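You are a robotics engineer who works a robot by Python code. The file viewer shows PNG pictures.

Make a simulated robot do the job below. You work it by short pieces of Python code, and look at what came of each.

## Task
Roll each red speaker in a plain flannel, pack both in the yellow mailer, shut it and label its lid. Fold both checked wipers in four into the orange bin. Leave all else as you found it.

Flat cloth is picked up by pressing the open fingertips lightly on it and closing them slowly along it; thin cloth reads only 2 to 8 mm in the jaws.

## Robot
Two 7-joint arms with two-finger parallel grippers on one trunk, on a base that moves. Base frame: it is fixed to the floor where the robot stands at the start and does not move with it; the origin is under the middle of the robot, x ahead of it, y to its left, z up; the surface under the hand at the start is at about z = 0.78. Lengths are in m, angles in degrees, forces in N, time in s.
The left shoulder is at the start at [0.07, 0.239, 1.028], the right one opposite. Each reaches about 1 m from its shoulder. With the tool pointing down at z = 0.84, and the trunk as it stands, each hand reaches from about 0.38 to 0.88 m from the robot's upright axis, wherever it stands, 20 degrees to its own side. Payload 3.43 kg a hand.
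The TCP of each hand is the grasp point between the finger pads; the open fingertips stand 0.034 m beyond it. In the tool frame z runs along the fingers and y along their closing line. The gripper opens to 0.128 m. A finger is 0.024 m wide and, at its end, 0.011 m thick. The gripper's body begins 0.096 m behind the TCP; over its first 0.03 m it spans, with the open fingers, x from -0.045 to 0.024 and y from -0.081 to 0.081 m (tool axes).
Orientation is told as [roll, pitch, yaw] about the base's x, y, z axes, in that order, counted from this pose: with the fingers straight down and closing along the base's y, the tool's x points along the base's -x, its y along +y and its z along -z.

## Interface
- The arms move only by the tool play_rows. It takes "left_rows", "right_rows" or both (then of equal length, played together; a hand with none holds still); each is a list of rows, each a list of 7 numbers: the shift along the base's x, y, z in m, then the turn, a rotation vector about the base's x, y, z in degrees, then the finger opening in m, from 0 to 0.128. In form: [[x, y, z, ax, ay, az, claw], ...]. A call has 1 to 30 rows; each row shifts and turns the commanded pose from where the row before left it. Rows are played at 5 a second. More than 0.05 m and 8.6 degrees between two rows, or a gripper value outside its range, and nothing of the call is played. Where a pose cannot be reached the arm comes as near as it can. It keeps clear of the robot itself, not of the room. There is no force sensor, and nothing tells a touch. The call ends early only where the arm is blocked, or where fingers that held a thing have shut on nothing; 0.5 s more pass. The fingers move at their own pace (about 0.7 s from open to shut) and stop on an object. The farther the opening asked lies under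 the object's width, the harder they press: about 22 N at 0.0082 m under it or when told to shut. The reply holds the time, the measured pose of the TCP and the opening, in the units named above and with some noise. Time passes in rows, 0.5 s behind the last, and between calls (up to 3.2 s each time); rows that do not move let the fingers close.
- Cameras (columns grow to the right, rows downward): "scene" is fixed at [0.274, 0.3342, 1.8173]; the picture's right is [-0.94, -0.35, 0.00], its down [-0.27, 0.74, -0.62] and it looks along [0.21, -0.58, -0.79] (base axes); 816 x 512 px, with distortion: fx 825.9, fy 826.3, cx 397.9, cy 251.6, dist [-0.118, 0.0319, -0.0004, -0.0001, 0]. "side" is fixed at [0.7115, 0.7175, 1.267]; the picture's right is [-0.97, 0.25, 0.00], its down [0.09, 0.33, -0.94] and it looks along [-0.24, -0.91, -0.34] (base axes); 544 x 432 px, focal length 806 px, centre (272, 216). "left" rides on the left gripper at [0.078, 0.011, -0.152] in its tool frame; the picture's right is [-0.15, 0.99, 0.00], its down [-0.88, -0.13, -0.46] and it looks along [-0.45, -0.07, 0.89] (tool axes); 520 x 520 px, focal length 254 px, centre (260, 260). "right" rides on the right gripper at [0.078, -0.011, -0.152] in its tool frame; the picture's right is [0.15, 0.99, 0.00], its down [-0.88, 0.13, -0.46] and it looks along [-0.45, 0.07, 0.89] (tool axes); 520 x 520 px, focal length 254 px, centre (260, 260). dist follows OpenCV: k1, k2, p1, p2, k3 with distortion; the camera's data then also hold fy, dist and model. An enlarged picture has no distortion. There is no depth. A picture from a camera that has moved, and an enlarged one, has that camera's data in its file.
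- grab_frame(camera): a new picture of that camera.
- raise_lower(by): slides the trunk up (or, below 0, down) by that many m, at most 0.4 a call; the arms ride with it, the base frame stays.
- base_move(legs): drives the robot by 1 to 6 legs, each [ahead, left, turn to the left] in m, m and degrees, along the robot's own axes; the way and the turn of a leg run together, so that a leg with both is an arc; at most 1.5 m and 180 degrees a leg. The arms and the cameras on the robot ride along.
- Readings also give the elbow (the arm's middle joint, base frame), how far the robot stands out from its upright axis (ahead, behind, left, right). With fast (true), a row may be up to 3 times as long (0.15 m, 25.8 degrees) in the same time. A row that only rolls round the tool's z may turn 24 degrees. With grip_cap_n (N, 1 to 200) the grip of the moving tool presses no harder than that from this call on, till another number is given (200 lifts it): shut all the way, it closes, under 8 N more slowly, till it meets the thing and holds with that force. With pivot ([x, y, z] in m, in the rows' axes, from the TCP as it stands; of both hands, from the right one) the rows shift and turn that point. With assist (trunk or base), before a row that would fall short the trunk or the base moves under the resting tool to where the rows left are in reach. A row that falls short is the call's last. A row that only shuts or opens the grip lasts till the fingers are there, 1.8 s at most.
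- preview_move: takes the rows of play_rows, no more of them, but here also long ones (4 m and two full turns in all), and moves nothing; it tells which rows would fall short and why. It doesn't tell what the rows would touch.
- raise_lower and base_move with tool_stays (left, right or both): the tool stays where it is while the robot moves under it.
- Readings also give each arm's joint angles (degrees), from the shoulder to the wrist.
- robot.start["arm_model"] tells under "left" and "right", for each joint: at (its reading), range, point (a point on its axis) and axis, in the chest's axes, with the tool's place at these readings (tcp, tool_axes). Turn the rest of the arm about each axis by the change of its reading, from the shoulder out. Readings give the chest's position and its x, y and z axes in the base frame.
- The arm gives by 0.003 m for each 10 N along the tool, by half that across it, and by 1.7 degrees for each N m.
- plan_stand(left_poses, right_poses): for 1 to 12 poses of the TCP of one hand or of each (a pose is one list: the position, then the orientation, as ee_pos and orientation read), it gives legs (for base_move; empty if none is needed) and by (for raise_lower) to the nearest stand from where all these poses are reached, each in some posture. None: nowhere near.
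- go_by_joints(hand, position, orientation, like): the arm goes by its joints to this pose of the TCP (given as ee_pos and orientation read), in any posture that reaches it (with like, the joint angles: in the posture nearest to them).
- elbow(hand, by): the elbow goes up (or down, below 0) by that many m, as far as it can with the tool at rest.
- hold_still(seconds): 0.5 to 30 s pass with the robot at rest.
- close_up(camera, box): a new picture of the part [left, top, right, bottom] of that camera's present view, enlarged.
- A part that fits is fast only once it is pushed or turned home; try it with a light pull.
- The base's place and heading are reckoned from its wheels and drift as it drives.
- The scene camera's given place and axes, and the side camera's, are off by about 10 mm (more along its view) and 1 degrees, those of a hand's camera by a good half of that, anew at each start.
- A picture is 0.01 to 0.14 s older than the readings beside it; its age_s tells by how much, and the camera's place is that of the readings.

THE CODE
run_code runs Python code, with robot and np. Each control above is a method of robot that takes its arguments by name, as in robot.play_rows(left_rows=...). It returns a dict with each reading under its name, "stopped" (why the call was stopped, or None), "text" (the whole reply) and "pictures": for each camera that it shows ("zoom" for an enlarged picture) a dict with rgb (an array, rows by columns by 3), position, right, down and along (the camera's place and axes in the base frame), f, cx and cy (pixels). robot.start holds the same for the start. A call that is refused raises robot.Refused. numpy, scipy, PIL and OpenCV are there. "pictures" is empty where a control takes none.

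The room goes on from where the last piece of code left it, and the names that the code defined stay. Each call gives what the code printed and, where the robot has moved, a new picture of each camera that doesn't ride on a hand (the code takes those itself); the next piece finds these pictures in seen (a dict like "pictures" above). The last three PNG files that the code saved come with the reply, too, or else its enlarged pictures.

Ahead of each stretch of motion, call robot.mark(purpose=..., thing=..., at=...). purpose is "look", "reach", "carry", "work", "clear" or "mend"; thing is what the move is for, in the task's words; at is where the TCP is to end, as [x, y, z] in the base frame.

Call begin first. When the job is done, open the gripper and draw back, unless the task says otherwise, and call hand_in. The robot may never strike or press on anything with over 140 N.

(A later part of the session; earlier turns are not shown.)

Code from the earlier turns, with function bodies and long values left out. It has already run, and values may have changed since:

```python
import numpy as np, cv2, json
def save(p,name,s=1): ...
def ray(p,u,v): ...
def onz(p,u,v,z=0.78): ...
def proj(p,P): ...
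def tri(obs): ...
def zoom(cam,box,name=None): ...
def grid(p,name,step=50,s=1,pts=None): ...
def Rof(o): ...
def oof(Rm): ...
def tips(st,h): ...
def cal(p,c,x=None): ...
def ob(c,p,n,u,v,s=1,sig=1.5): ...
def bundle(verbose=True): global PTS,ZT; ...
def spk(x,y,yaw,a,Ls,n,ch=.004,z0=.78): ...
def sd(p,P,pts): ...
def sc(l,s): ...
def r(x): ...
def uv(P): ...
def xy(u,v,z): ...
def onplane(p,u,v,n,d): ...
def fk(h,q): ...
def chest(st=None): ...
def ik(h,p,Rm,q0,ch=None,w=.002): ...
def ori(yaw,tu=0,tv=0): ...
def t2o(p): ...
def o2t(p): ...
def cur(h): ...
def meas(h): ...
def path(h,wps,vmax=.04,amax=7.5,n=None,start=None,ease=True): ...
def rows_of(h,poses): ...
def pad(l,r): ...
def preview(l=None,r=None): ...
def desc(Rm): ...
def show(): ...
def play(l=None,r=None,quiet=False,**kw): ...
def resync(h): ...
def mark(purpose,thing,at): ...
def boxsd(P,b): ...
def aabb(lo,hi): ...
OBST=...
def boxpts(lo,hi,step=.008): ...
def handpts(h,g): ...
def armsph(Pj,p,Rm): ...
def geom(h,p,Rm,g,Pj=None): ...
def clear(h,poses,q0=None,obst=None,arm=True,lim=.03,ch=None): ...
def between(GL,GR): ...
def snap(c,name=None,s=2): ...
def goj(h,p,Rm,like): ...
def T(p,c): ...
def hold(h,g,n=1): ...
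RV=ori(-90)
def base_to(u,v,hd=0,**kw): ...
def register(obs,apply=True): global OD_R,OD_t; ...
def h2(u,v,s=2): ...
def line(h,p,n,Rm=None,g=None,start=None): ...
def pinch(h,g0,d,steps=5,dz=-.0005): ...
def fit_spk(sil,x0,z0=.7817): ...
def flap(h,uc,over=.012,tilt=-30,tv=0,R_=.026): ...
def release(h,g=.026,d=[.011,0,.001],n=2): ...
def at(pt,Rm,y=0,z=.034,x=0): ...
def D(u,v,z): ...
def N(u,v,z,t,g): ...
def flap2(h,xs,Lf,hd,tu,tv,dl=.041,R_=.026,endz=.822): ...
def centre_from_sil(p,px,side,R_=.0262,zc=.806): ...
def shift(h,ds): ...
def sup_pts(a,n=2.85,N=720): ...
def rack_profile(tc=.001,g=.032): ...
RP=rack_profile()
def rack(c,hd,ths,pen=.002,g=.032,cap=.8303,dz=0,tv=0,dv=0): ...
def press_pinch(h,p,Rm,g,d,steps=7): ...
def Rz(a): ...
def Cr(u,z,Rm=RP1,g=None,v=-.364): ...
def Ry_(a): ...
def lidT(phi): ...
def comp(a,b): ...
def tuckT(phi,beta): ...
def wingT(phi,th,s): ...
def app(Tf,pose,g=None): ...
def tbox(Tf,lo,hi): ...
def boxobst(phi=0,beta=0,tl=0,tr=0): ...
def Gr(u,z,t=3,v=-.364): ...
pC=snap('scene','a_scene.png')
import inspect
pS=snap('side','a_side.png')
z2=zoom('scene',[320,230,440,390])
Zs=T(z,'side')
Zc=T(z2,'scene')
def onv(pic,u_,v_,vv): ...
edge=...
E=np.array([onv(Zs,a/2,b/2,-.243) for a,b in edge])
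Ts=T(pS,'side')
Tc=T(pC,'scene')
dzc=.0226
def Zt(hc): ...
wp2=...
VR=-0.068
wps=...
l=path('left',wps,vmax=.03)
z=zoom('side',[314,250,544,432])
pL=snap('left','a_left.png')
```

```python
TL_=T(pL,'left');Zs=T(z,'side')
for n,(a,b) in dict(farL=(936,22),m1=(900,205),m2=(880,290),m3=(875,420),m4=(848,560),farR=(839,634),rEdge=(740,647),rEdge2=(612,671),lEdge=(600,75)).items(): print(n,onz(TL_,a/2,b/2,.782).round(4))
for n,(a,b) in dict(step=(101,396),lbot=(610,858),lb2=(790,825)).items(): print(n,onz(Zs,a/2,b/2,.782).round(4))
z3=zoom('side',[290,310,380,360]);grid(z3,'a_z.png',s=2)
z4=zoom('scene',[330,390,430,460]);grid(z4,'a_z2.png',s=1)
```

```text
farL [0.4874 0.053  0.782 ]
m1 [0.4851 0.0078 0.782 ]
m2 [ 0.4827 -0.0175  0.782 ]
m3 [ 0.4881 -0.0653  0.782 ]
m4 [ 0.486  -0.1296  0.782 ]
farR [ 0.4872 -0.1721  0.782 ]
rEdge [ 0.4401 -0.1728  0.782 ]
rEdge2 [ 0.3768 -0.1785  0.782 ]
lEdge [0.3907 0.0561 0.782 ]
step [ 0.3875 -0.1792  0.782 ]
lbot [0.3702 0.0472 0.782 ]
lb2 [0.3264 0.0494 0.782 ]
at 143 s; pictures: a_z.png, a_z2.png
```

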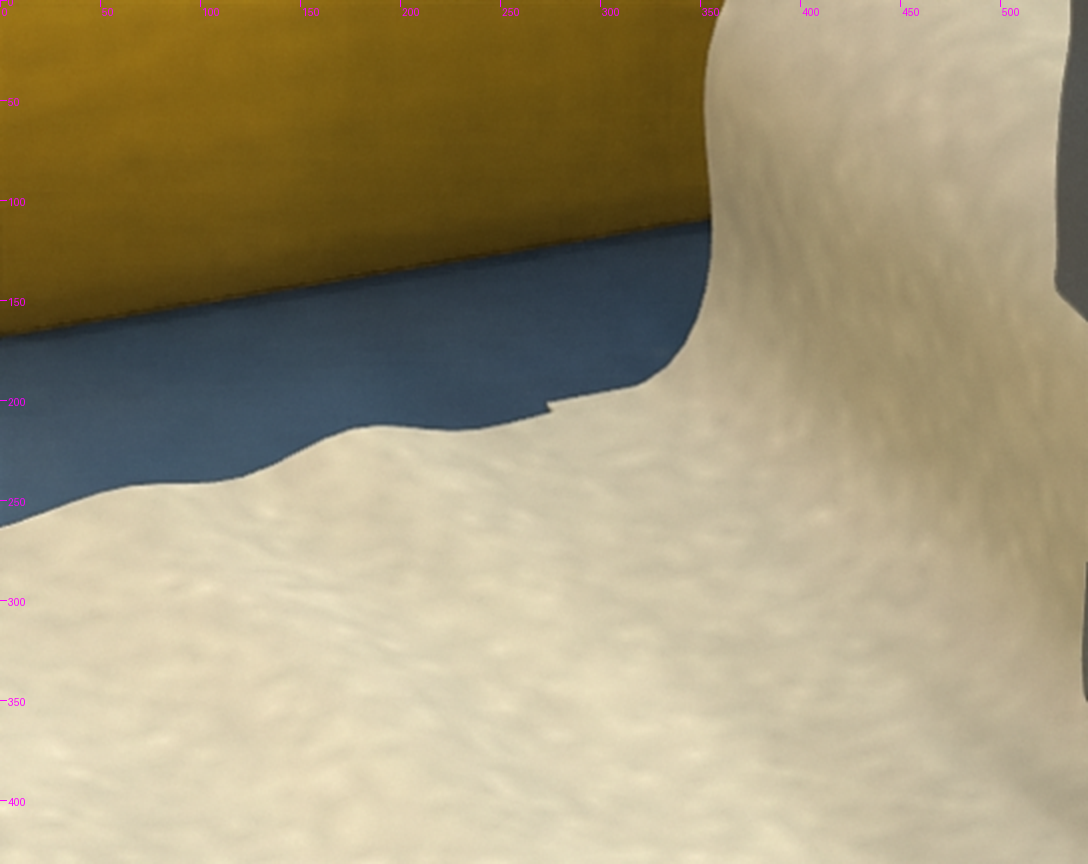

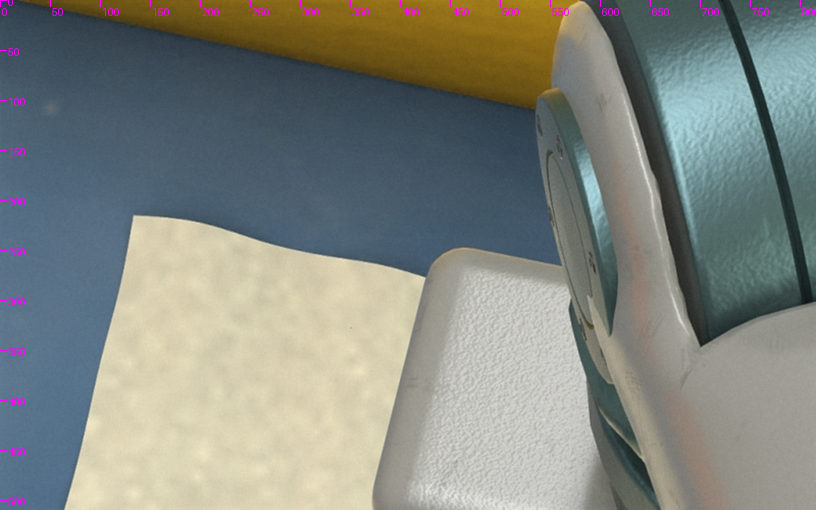

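```python
VD=-0.063
mark('mend','cream flannel',[0.543,VD,0.8135])
l=shift('left',[(0,0,-.001,.064)])
st=l[-1]
l+=path('left',[([0.348,VR,0.868],RV,.064),([0.38,VR,0.882],RV,.05),([0.44,VD,0.865],RV,.02),([0.466,VD,0.83],RV,.014),([0.467,VD,0.8135],RV,.014)],start=st,vmax=.035)
l+=[l[-1]]
l+=[(np.array([0.467+x,VD,0.8135]),RV,.014) for x in (.008,.022,.038,.054,.068,.076)]
G,q=clear('left',l)
play(l)
z=zoom('side',[284,250,514,432]);grid(z,'a_z.png',s=2)
pL=snap('left','a_left.png')
```

```text
left n 16 {('fing', 'table'): (-0.0005, 15)} ikerr 0.0 q [ 83.  38. -91.  73.  86. -84. -54.]
left [ 0.5429 -0.0642  0.815 ] rpy [ -0.1  -0.1 -90. ] g 0.0136 err mm [-0.1 -1.2  1.5] deg 0.1 q [83.0, 38.2, -90.1, 73.6, 85.9, -84.0, -53.5] elb [0.251 0.11  1.091]
right [ 0.5402 -0.5501  1.1551] rpy [ -0.1  54.9 -90.2] g 0.0253 err mm [ 0.2 -0.5  0.6] deg 0.2 q [95.8, 37.9, -73.0, 64.1, -46.8, 82.8, -58.9] elb [ 0.233 -0.847  1.18 ]
t 146.8 chest [-0.1772 -0.3615  1.1339] stopped None
at 147 s; pictures: scene, side, a_z.png, a_left.png
```

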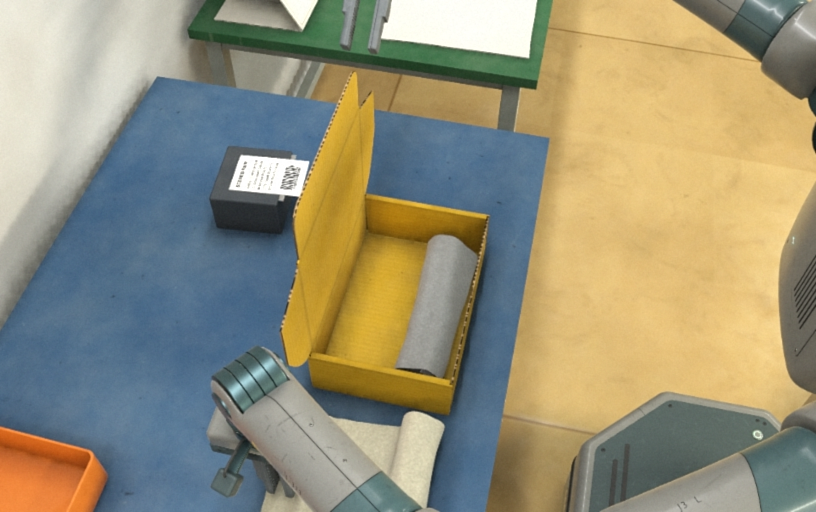

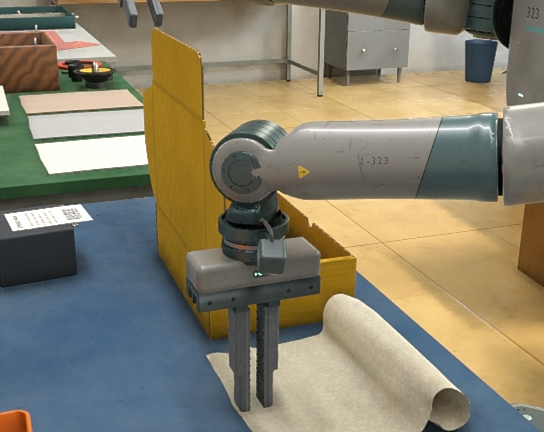

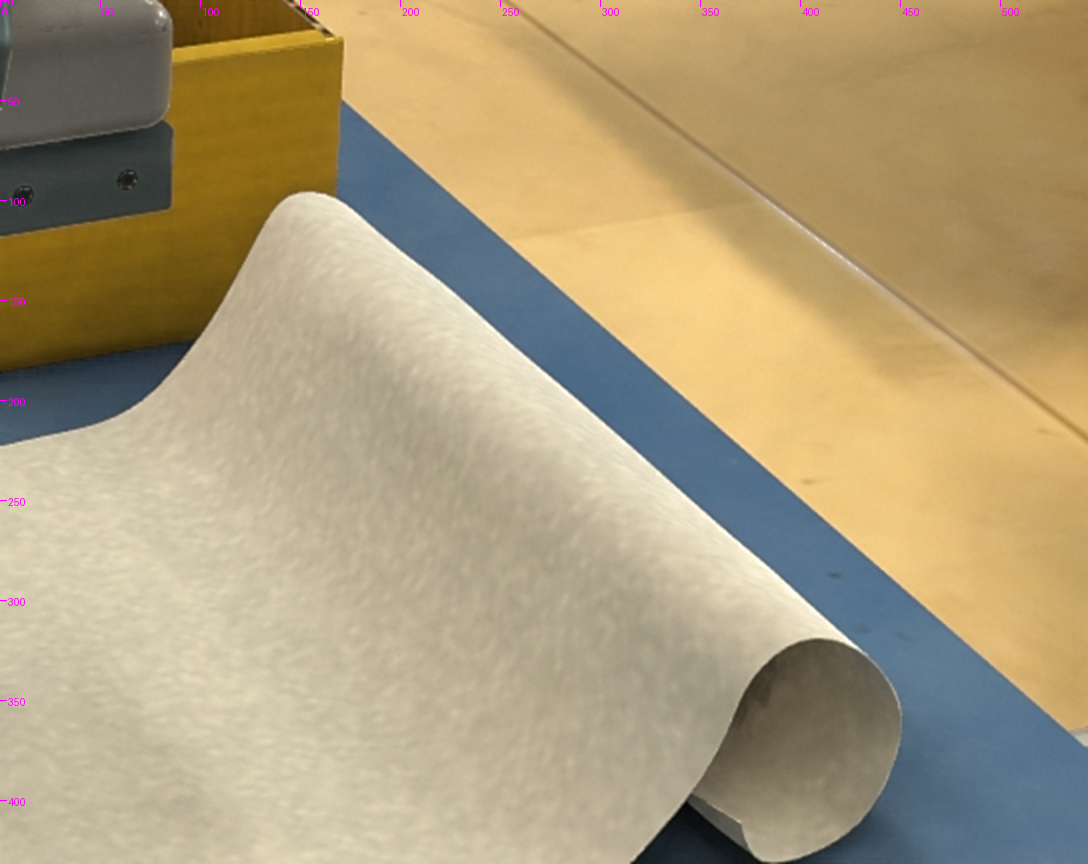

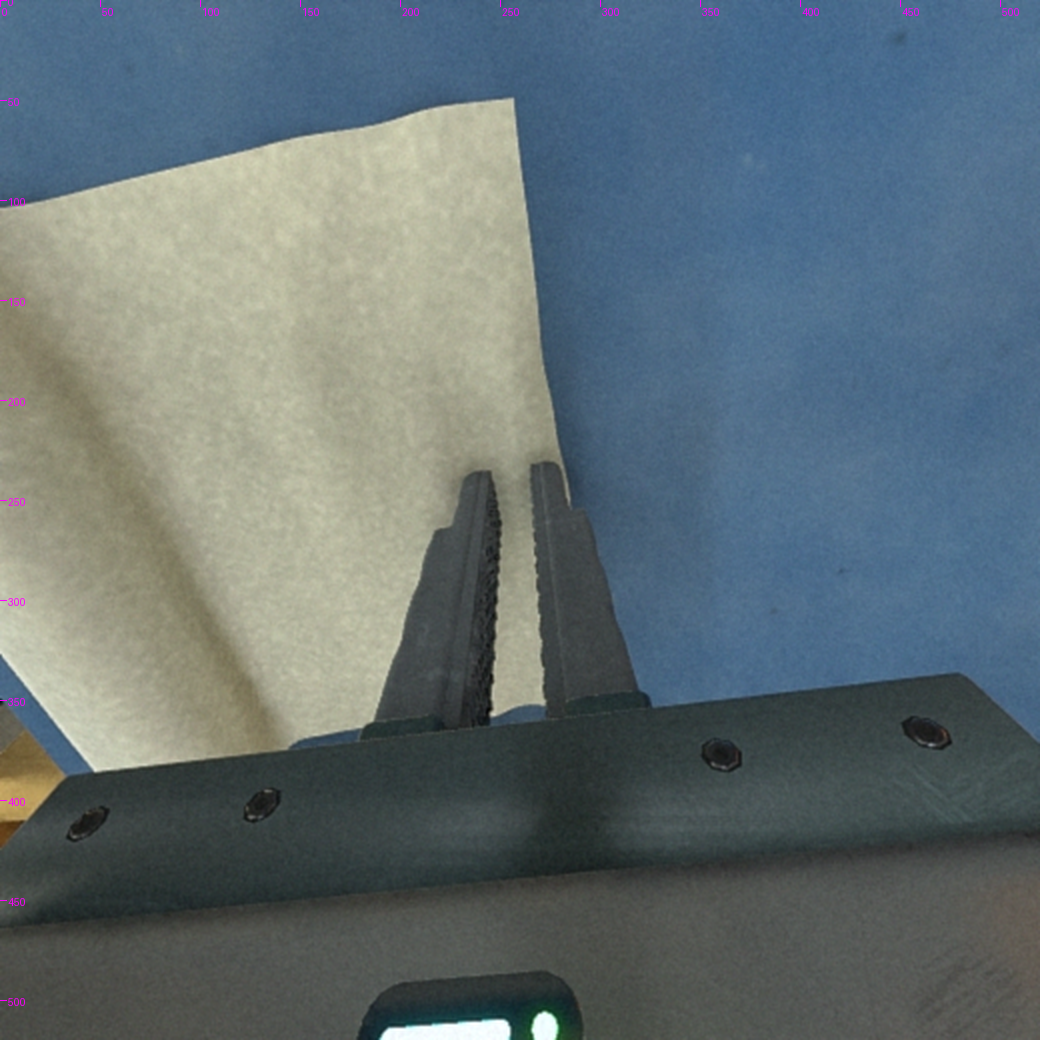

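```python
Zs=T(z,'side');TL_=T(pL,'left')
print('tail corner',onz(TL_,257,49,.782).round(4),'left edge',onz(TL_,0,104,.785).round(4))
edge=[(632,862),(690,795),(740,700),(775,652),(820,638),(870,658),(901,725),(880,800),(830,848),(770,862),(750,848),(741,820)]
E=np.array([onv(Zs,a/2,b/2,.055) for a,b in edge]);print(E.round(4));print(np.r_[0,np.cumsum(np.linalg.norm(np.diff(E,axis=0),axis=1))].round(3))
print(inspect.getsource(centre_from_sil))
for px in [(400,245),(600,412),(800,585)]: print(centre_from_sil(Zs,(px[0]/2,px[1]/2),-1,.027,.807))
z4=zoom('scene',[340,395,480,512]);grid(z4,'a_z2.png',s=1.5)
```

```text
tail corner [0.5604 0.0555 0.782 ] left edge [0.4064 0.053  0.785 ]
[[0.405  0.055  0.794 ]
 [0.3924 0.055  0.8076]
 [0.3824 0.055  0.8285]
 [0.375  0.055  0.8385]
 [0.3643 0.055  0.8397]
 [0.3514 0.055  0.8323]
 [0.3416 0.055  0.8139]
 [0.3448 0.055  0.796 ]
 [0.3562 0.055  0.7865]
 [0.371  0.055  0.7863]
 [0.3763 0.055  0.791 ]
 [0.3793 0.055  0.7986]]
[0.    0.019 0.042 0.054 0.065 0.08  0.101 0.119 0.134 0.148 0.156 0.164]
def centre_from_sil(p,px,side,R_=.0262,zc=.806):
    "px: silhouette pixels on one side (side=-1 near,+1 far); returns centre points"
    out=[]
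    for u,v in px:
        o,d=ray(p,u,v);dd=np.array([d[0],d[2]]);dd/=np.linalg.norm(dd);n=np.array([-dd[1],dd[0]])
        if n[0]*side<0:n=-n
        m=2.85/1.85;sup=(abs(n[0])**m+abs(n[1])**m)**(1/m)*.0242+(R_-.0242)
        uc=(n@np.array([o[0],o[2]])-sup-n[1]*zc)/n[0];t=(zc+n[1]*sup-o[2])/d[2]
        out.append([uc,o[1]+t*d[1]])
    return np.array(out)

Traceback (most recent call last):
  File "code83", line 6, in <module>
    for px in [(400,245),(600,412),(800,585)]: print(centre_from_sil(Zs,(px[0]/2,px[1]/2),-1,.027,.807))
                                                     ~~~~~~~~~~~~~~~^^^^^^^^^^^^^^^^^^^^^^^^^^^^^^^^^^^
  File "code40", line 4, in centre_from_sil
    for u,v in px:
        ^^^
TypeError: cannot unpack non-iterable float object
at 147 s; pictures: none, as the robot has not moved
```

```python
print(centre_from_sil(Zs,sc([(400,245),(500,330),(600,412),(700,498),(800,585)],2),-1,.027,.807).round(4))
z4=zoom('scene',[340,395,480,512]);grid(z4,'a_z2.png',s=1.5)
z5=zoom('side',[400,370,490,432]);grid(z5,'a_z.png',s=2)
```

```text
[[ 0.3725 -0.1642]
 [ 0.3706 -0.1124]
 [ 0.3682 -0.0664]
 [ 0.3669 -0.0225]
 [ 0.3659  0.0182]]
at 149 s; pictures: a_z2.png, a_z.png
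```

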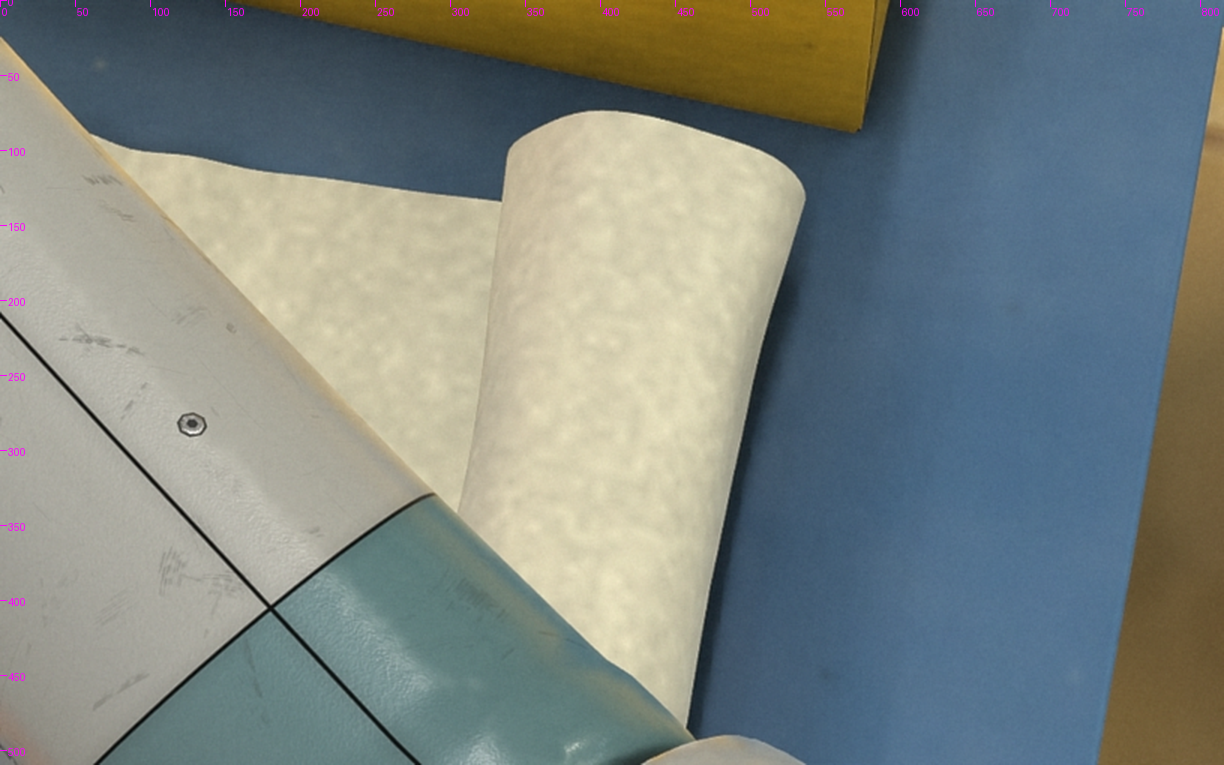

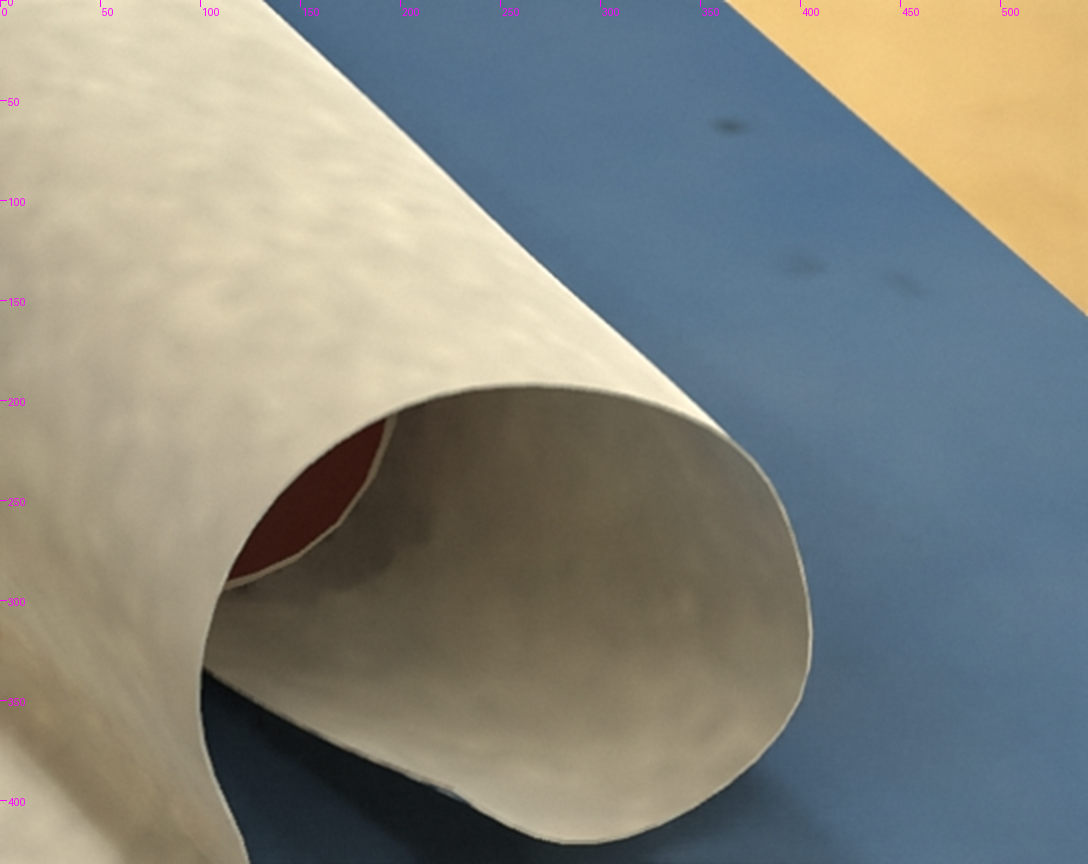

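```python
show()
Z5=T(z5,'side')
pts=sc([(392,415),(375,478),(340,524),(298,558),(228,588)],2)
for vv in (-0.02,-0.01,0,0.01,0.02,0.03):
    E=np.array([onv(Z5,a,b,vv) for a,b in pts]);print(vv,E[:,[0,2]].round(4).tolist(),np.hypot(E[:,0]-.367,E[:,2]-.8085).round(4))
Z4=T(z4,'scene')
print('right loop top',onz(Z4,600/1.5,111/1.5,.835).round(4),'right edge',onz(Z4,400/1.5,190/1.5,.782).round(4),onz(Z4,150/1.5,152/1.5,.782).round(4))
```

```text
left [ 0.5429 -0.0642  0.815 ] rpy [ -0.1  -0.1 -90. ] g 0.0136 err mm [-0.1 -1.2  1.5] deg 0.1 q [83.0, 38.2, -90.1, 73.6, 85.9, -84.0, -53.5] elb [0.251 0.11  1.091]
right [ 0.5402 -0.5501  1.1551] rpy [ -0.1  54.9 -90.2] g 0.0253 err mm [ 0.2 -0.5  0.6] deg 0.2 q [95.8, 37.9, -73.0, 64.1, -46.8, 82.8, -58.9] elb [ 0.233 -0.847  1.18 ]
t 146.8 chest [-0.1772 -0.3615  1.1339] stopped None
-0.02 [[0.3422, 0.7783], [0.3434, 0.7718], [0.3466, 0.7677], [0.3508, 0.7649], [0.3579, 0.7633]] [0.0391 0.0436 0.0456 0.0465 0.0462]
-0.01 [[0.3488, 0.7856], [0.35, 0.7793], [0.3532, 0.7752], [0.3573, 0.7725], [0.3643, 0.7708]] [0.0292 0.0338 0.0361 0.0373 0.0378]
0 [[0.3554, 0.7929], [0.3566, 0.7867], [0.3598, 0.7827], [0.3638, 0.78], [0.3707, 0.7784]] [0.0194 0.0241 0.0268 0.0287 0.0303]
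0.01 [[0.3621, 0.8003], [0.3632, 0.7941], [0.3663, 0.7901], [0.3703, 0.7875], [0.3771, 0.7859]] [0.0096 0.0148 0.0184 0.0212 0.0247]
0.02 [[0.3687, 0.8076], [0.3698, 0.8016], [0.3729, 0.7976], [0.3768, 0.7951], [0.3835, 0.7935]] [0.0019 0.0075 0.0124 0.0166 0.0223]
0.03 [[0.3753, 0.8149], [0.3764, 0.809], [0.3795, 0.8051], [0.3833, 0.8026], [0.3899, 0.8011]] [0.0105 0.0095 0.0129 0.0173 0.0241]
right loop top [ 0.3958 -0.1799  0.835 ] right edge [ 0.4382 -0.1784  0.782 ] [ 0.4924 -0.1747  0.782 ]
at 149 s; pictures: none, as the robot has not moved
```

```python
mark('mend','cream flannel',[0.583,VD,0.8135])
l=[(np.array([0.543+x,VD,0.8135]),RV,.014) for x in (.009,.022,.034,.040)]
G,q=clear('left',l)
play(l)
z5=zoom('side',[380,360,490,432]);grid(z5,'a_z.png',s=2)
z4=zoom('scene',[340,395,480,512]);grid(z4,'a_z2.png',s=1.5)
z=zoom('side',[284,250,514,432]);grid(z,'a_z3.png',s=2)
```

```text
left n 4 {('fing', 'table'): (-0.0005, 3)} ikerr 0.0 q [ 83.  32. -90.  60.  87. -84. -61.]
left [ 0.5825 -0.0641  0.815 ] rpy [ -0.1   0.  -90. ] g 0.0136 err mm [-0.5 -1.1  1.5] deg 0.1 q [84.0, 32.7, -91.1, 61.3, 87.6, -83.6, -60.3] elb [0.272 0.074 1.092]
right [ 0.54   -0.5501  1.1552] rpy [ -0.1  54.9 -90.1] g 0.0253 err mm [ 0.  -0.6  0.7] deg 0.1 q [95.9, 37.8, -73.0, 63.9, -46.7, 83.0, -58.9] elb [ 0.234 -0.846  1.179]
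t 150.7 chest [-0.1772 -0.3614  1.1321] stopped None
at 151 s; pictures: scene, side, a_z.png, a_z2.png, a_z3.png
```

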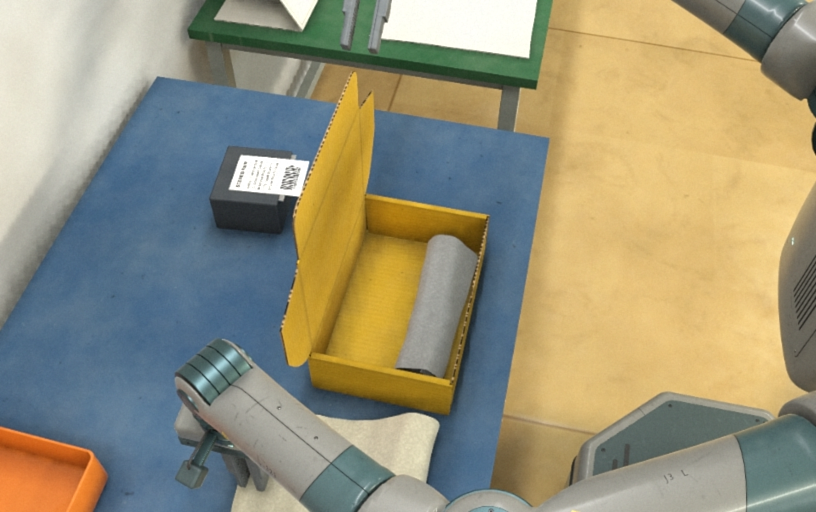

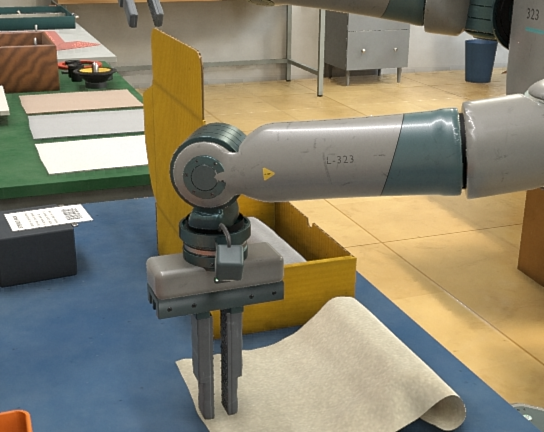

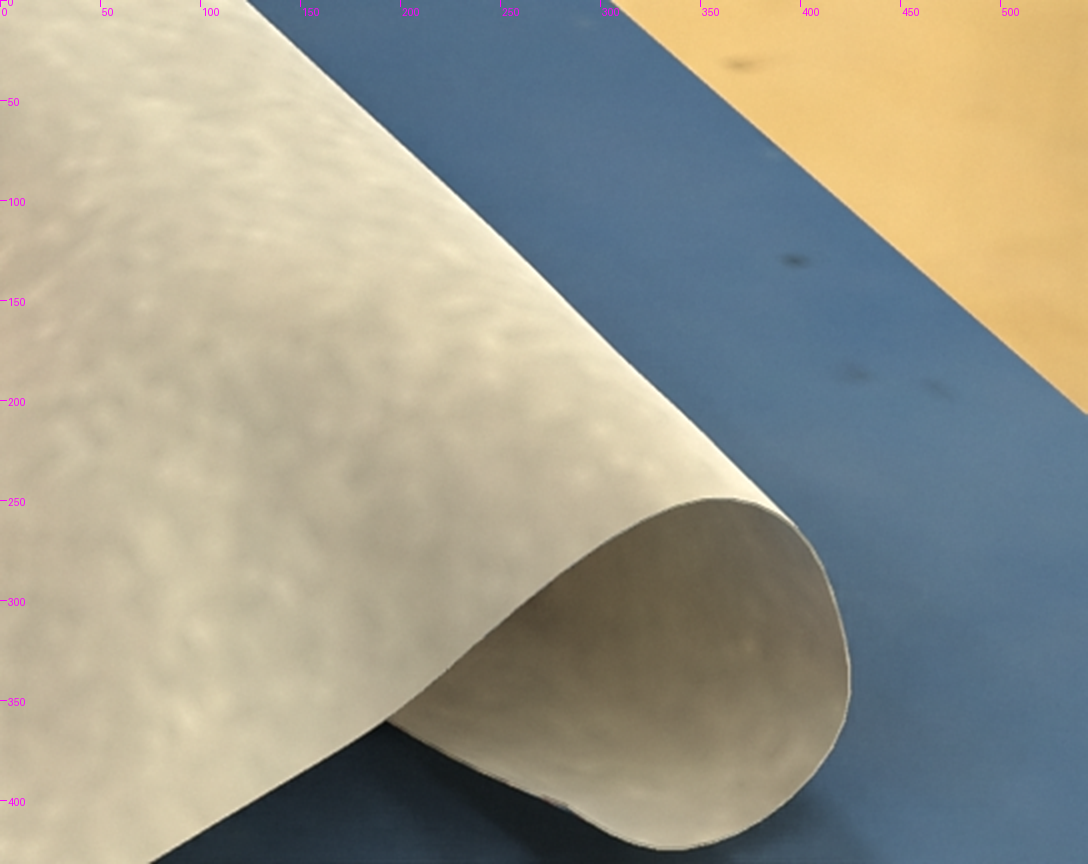

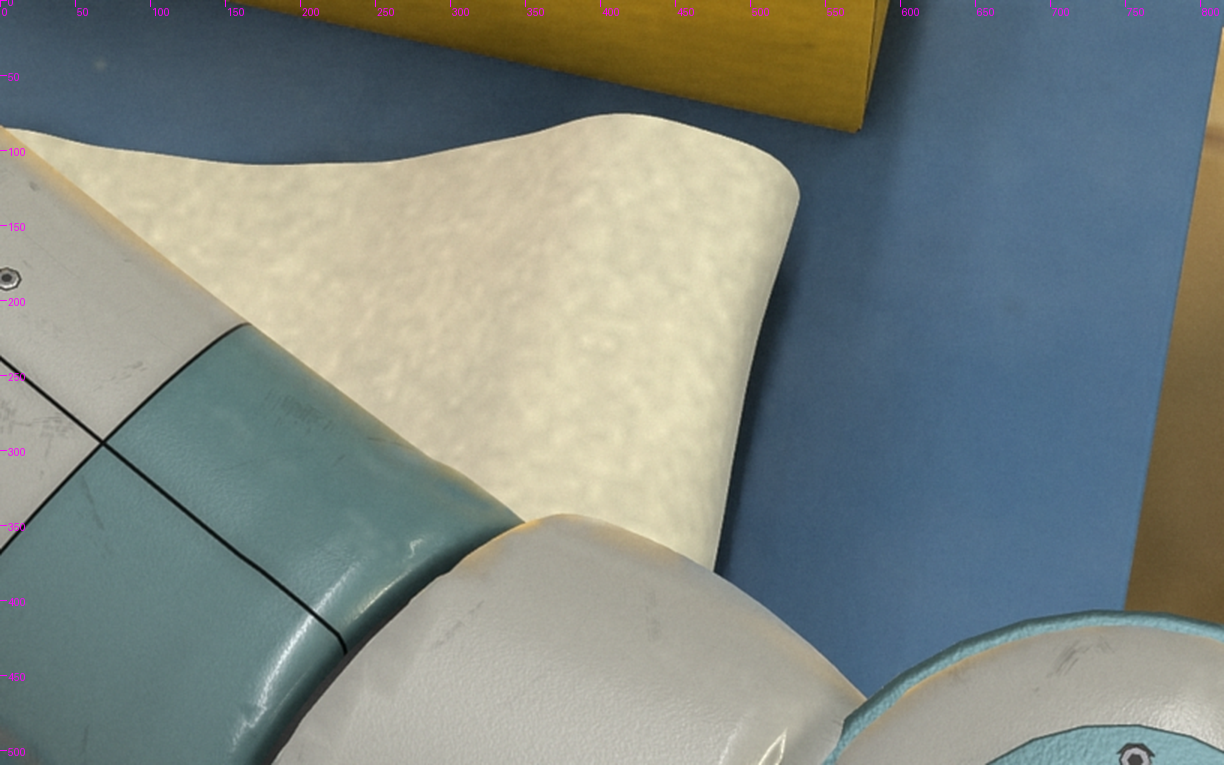

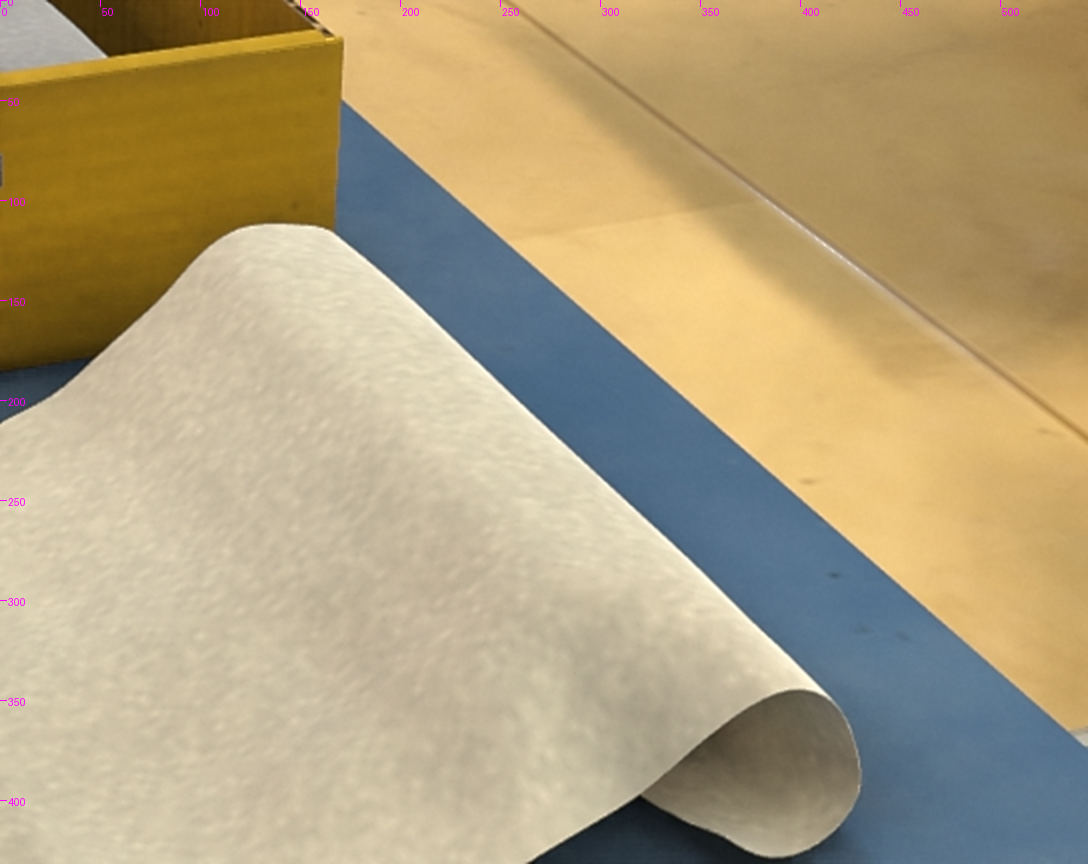

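```python
Zs=T(z,'side');Z4=T(z4,'scene');Z5=T(z5,'side')
print(centre_from_sil(Zs,sc([(400,287),(450,335),(525,408),(600,478),(700,570),(780,648)],2),-1,.026,.8065).round(4))
print(centre_from_sil(Z4,sc([(765,312),(752,362),(741,420),(730,480),(715,565)],1.5),-1,.026,.8065).round(4))
edge=[(150,863),(385,720),(520,612),(640,520),(720,498),(795,526),(835,600),(850,680),(825,765),(750,830),(670,850),(620,838),(570,805)]
E=np.array([onv(Z5,a/2,b/2,.055) for a,b in edge]);print(E.round(4));print(np.r_[0,np.cumsum(np.linalg.norm(np.diff(E,axis=0),axis=1))].round(3))
print('inner end',[onz(Z5,a/2,b/2,.783).round(4) for a,b in [(570,805),(480,772),(387,720)]])
```

```text
[[ 0.3817 -0.1448]
 [ 0.3819 -0.1166]
 [ 0.3824 -0.0766]
 [ 0.3822 -0.0406]
 [ 0.3817  0.0031]
 [ 0.3822  0.037 ]]
[[ 0.382  -0.1583]
 [ 0.3824 -0.147 ]
 [ 0.382  -0.1343]
 [ 0.3816 -0.1213]
 [ 0.3809 -0.1032]]
[[0.4304 0.055  0.7993]
 [0.4049 0.055  0.8103]
 [0.3905 0.055  0.8197]
 [0.3775 0.055  0.8276]
 [0.3683 0.055  0.8282]
 [0.3591 0.055  0.8231]
 [0.3533 0.055  0.8132]
 [0.3504 0.055  0.8032]
 [0.3523 0.055  0.7935]
 [0.3606 0.055  0.7875]
 [0.37   0.055  0.7872]
 [0.3761 0.055  0.79  ]
 [0.3824 0.055  0.7954]]
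[0.    0.028 0.045 0.06  0.069 0.08  0.091 0.102 0.112 0.122 0.131 0.138 0.146]
inner end [array([0.3719, 0.0395, 0.783 ]), array([0.3777, 0.0313, 0.783 ]), array([0.3821, 0.0198, 0.783 ])]
at 151 s; pictures: none, as the robot has not moved
```

```python
mark('mend','red speaker in the cream flannel',[0.382,-0.064,0.826])
l=path('left',[([0.578,VD,0.84],RV,.02),([0.50,VD,0.878],RV,.05),([0.41,-0.064,0.888],RV,.07),([0.385,-0.064,0.872],RV,.07),([0.384,-0.064,0.826],RV,.068)],vmax=.04)
l+=[(np.array([0.383,-0.064,0.826]),RV,.054),(np.array([0.382,-0.064,0.826]),RV,.036)]
G,q=clear('left',l)
play(l)
g=meas('left')[2]
if 0.047<g<0.058:
    dzc=.0195
    wps=[([0.380,-0.064,0.87],RV,.036),([0.372,-0.064,Zt(.16)],RV,.036),([0.368,-0.064,Zt(.197)],RV,.036)]
    l=path('left',wps,vmax=.035)
    mark('mend','red speaker in the cream flannel',l[-1][0])
    play(l)
    z=zoom('side',[300,180,544,432]);grid(z,'a_z3.png',s=2)
```

```text
left n 11 {('fing', 'table'): (0.012, 10)} ikerr 0.0 q [ 84.  54. -93. 110.  84. -84. -32.]
left [ 0.3838 -0.0653  0.8289] rpy [  0.4   0.3 -90. ] g 0.051 err mm [ 1.8 -1.3  2.9] deg 0.5 q [83.9, 54.2, -92.2, 110.9, 83.4, -84.5, -31.9] elb [0.173 0.2   1.102]
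right [ 0.5398 -0.5499  1.1554] rpy [ -0.1  54.9 -90.1] g 0.0253 err mm [-0.2 -0.4  0.9] deg 0.1 q [95.9, 37.8, -73.0, 63.9, -46.8, 83.0, -58.9] elb [ 0.234 -0.846  1.179]
t 153.2 chest [-0.1778 -0.3613  1.1327] stopped None
left [ 0.3682 -0.0651  0.9973] rpy [  0.1   0.3 -90. ] g 0.051 err mm [ 0.2 -1.1  0.3] deg 0.3 q [99.4, 54.8, -85.7, 112.6, 99.2, -99.0, -30.4] elb [0.167 0.204 1.179]
right [ 0.5406 -0.5495  1.155 ] rpy [ -0.2  54.8 -90.2] g 0.0253 err mm [0.6 0.  0.5] deg 0.2 q [96.0, 37.7, -73.0, 63.7, -46.7, 83.1, -58.9] elb [ 0.234 -0.846  1.179]
t 155.1 chest [-0.1772 -0.3609  1.1312] stopped None
at 155 s; pictures: scene, side, a_z3.png
```

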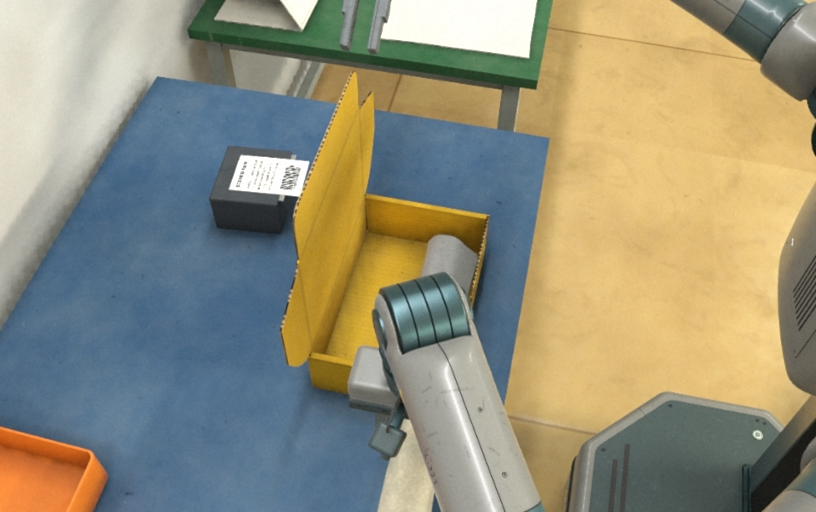

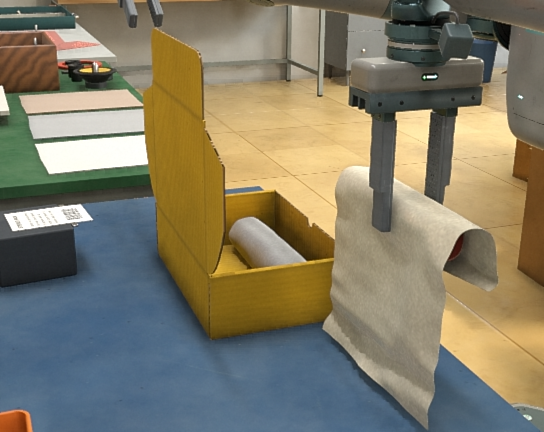

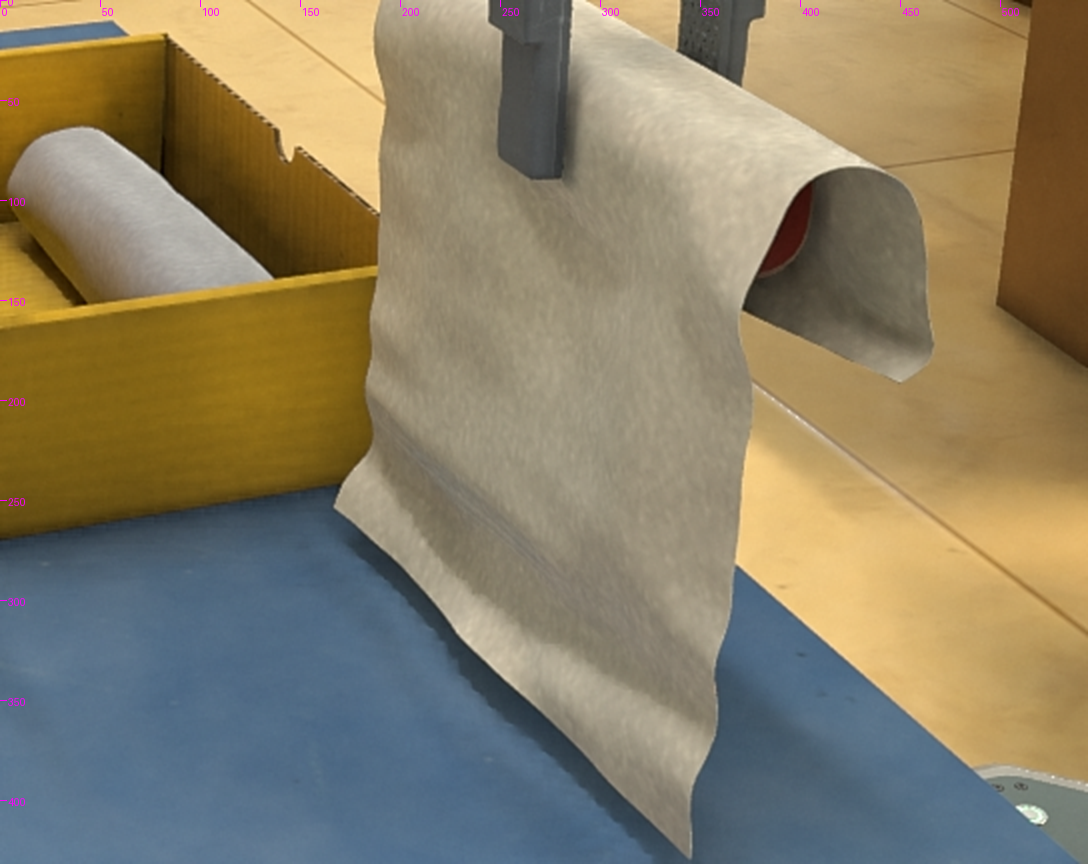

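```python
dzc=.0215
VS=-0.062
wps=[([0.386,VS,Zt(.183)],RV,.036),([0.422,VS,Zt(.158)],RV,.036),([0.462,VS,Zt(.124)],RV,.036),([0.502,VS,Zt(.085)],RV,.036),([0.538,VS,Zt(.05)],RV,.036),([0.556,VS,Zt(.0275)],RV,.036)]
l=path('left',wps,vmax=.026)
G,q=clear('left',l)
mark('mend','red speaker in the cream flannel',l[-1][0])
play(l)
z=zoom('side',[190,270,450,432]);grid(z,'a_z3.png',s=2)
pL=snap('left','a_left.png')
```

```text
left n 12 {('fing', 'table'): (0.0155, 11)} ikerr 0.0 q [ 85.  36. -91.  69.  88. -85. -56.]
left [ 0.5564 -0.0634  0.8297] rpy [  0.1   0.3 -90. ] g 0.051 err mm [ 0.4 -1.4  0.2] deg 0.3 q [84.5, 36.7, -90.7, 70.5, 86.7, -84.6, -55.1] elb [0.257 0.1   1.102]
right [ 0.5406 -0.5498  1.155 ] rpy [ -0.1  54.8 -90.2] g 0.0253 err mm [ 0.6 -0.3  0.5] deg 0.3 q [95.5, 38.1, -73.0, 64.5, -46.8, 82.5, -59.0] elb [ 0.233 -0.848  1.181]
t 158.1 chest [-0.1763 -0.3612  1.1371] stopped None
at 158 s; pictures: scene, side, a_z3.png, a_left.png
```

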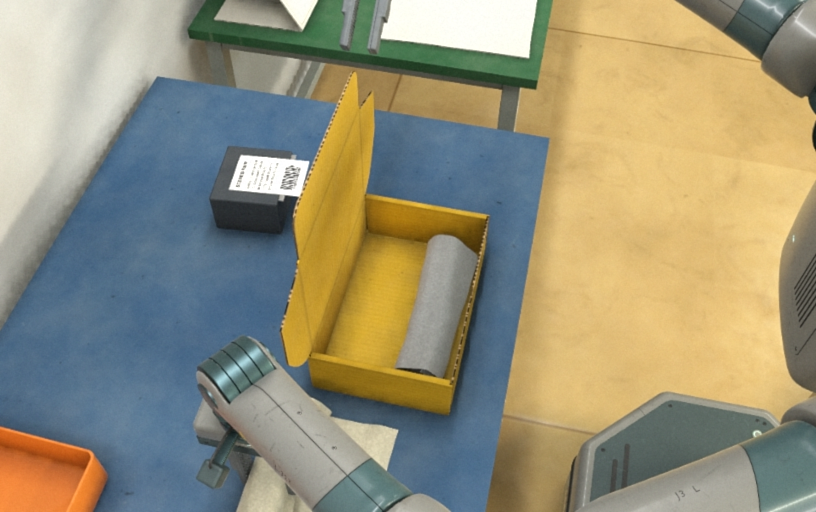

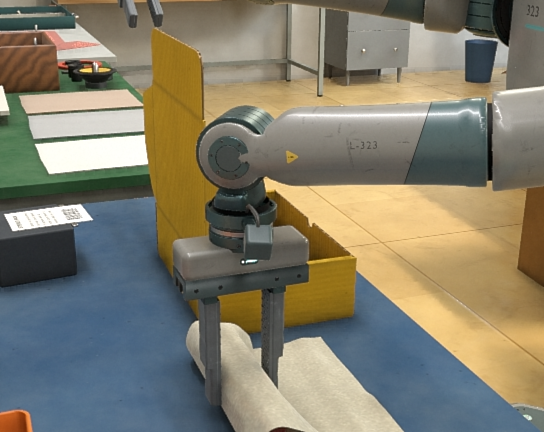

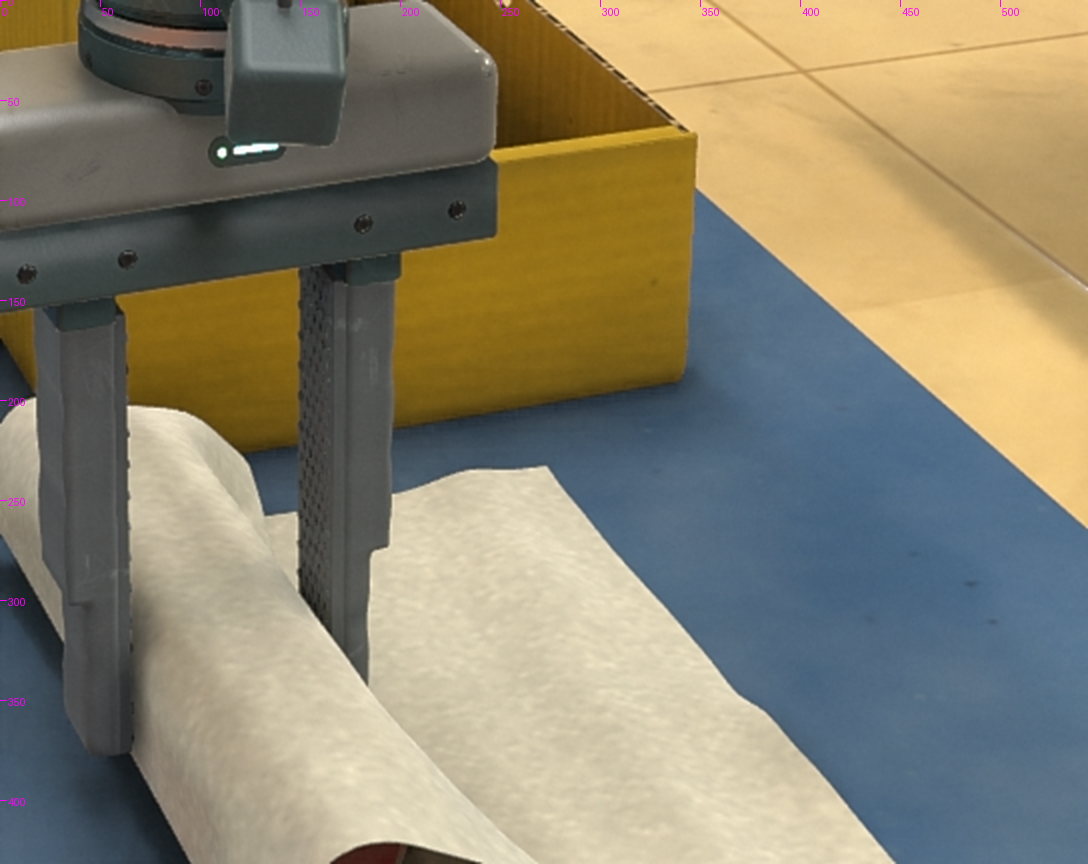

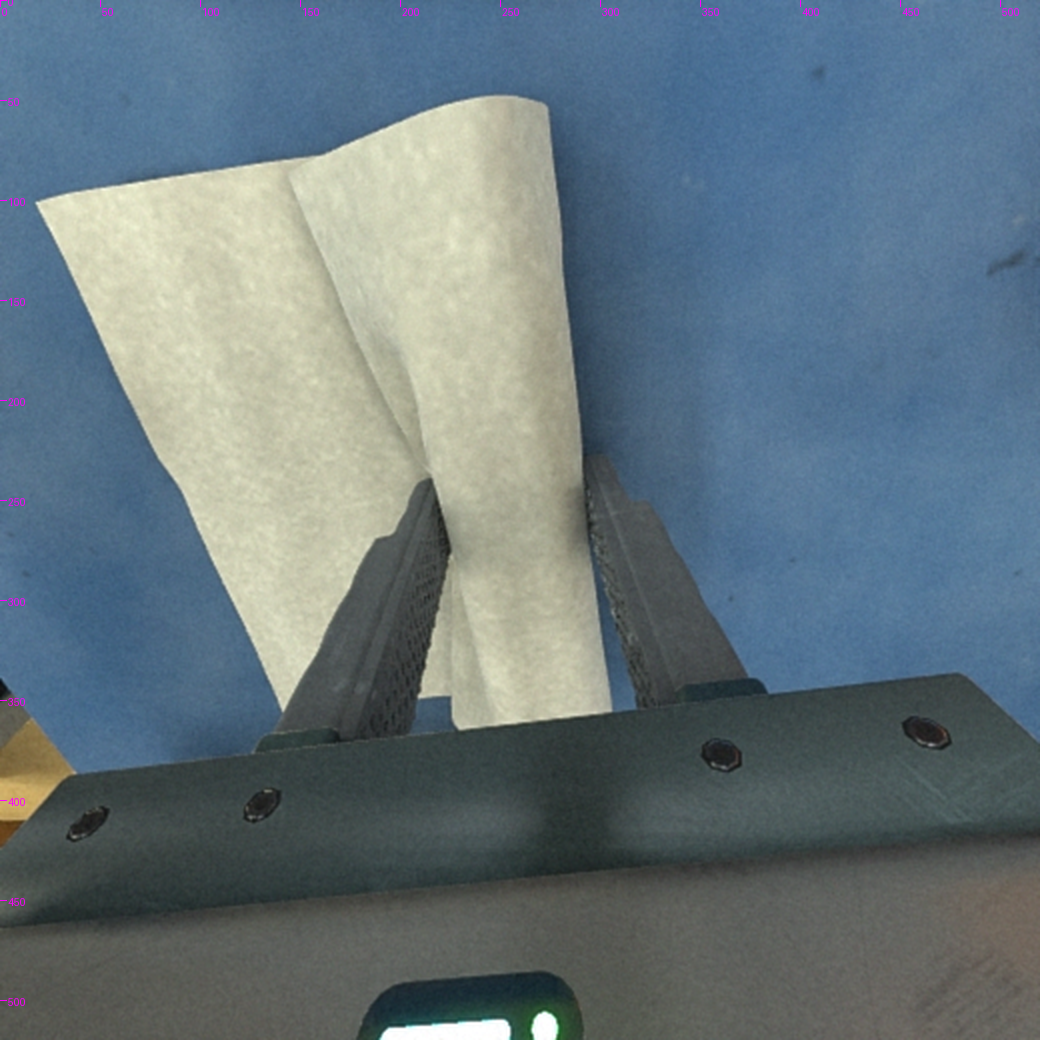

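```python
TL_=T(pL,'left');Zs=T(z,'side')
print([onz(TL_,a/2,b/2,.782).round(4).tolist() for a,b in [(37,203),(100,335),(182,490),(282,705)]])
print([onz(Zs,a/2,b/2,.782).round(4).tolist() for a,b in [(547,466),(740,692),(893,862)]])
print(np.c_[np.arange(0,181,12),RP[::12]].round(4))
```

```text
[[0.4169, 0.0575, 0.782], [0.4162, 0.0166, 0.782], [0.4184, -0.0451, 0.782], [0.4158, -0.167, 0.782]]
[[0.4089, -0.176, 0.782], [0.4101, -0.0454, 0.782], [0.4091, 0.0352, 0.782]]
[[  0.      -0.0833   0.8272  -0.0422]
 [ 12.      -0.073    0.8311  -0.0368]
 [ 24.      -0.062    0.8343  -0.0312]
 [ 36.      -0.0505   0.836   -0.0255]
 [ 48.      -0.0388   0.8364  -0.0196]
 [ 60.      -0.0272   0.8355  -0.0138]
 [ 72.      -0.0159   0.8335  -0.0081]
 [ 84.      -0.0051   0.8301  -0.0027]
 [ 96.       0.0051   0.8301   0.0027]
 [108.       0.0159   0.8335   0.0081]
 [120.       0.0272   0.8355   0.0138]
 [132.       0.0388   0.8364   0.0196]
 [144.       0.0505   0.836    0.0255]
 [156.       0.062    0.8343   0.0312]
 [168.       0.073    0.8311   0.0368]
 [180.       0.0833   0.8272   0.0422]]
at 158 s; pictures: none, as the robot has not moved
```

```python
THS=[2,15,28,41,54,67,80,93,106,119,132,145,155,165]
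def rackm(c,ths=THS,**k): return [(p,RV,g) for p,_,g in rack([c[0]-.042,c[1]],180,ths,**k)]
s1=rackm([0.556,VS])
mark('mend','cream flannel',s1[-1][0])
l=shift('left',[(0,0,-.001,.063)])
l+=path('left',[([0.557,VS,0.868],RV,.063),([0.575,VS,0.879],RV,.045),(s1[0][0]+[.002,0,.012],RV,.032),s1[0]],start=l[-1],vmax=.03)
l+=s1[1:]
l+=[(s1[-1][0]+[-.002,0,.012],RV,.032),(s1[-1][0]+[.012,0,.022],RV,.032),(s1[-1][0]+[.04,0,.024],RV,.032)]
print(np.array([x[0] for x in l]).round(3)[:,[0,2]].tolist())
G,q=clear('left',l)
play(l)
z=zoom('side',[220,270,480,432]);grid(z,'a_z3.png',s=2)
pL=snap('left','a_left.png')
```

```text
[[0.556, 0.828], [0.556, 0.846], [0.557, 0.869], [0.582, 0.878], [0.598, 0.871], [0.596, 0.86], [0.584, 0.864], [0.572, 0.864], [0.56, 0.864], [0.547, 0.864], [0.535, 0.864], [0.523, 0.863], [0.511, 0.861], [0.5, 0.864], [0.488, 0.864], [0.475, 0.864], [0.463, 0.864], [0.453, 0.864], [0.444, 0.864], [0.442, 0.876], [0.456, 0.886], [0.484, 0.888]]
left n 22 {('fing', 'table'): (0.0145, 0)} ikerr 0.0 q [ 89.  45. -90.  90.  89. -89. -45.]
left [ 0.4839 -0.0632  0.8886] rpy [ -0.1   0.  -89.9] g 0.0328 err mm [ 0.2 -1.2  0.6] deg 0.1 q [88.9, 45.6, -89.8, 90.1, 89.0, -89.2, -44.4] elb [0.22  0.154 1.132]
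right [ 0.5403 -0.5496  1.155 ] rpy [ -0.1  54.8 -90.2] g 0.0253 err mm [ 0.3 -0.   0.5] deg 0.3 q [95.4, 38.1, -73.0, 64.5, -46.9, 82.5, -59.1] elb [ 0.233 -0.848  1.182]
t 163.1 chest [-0.177  -0.3611  1.1384] stopped None
at 164 s; pictures: scene, side, a_z3.png, a_left.png
```

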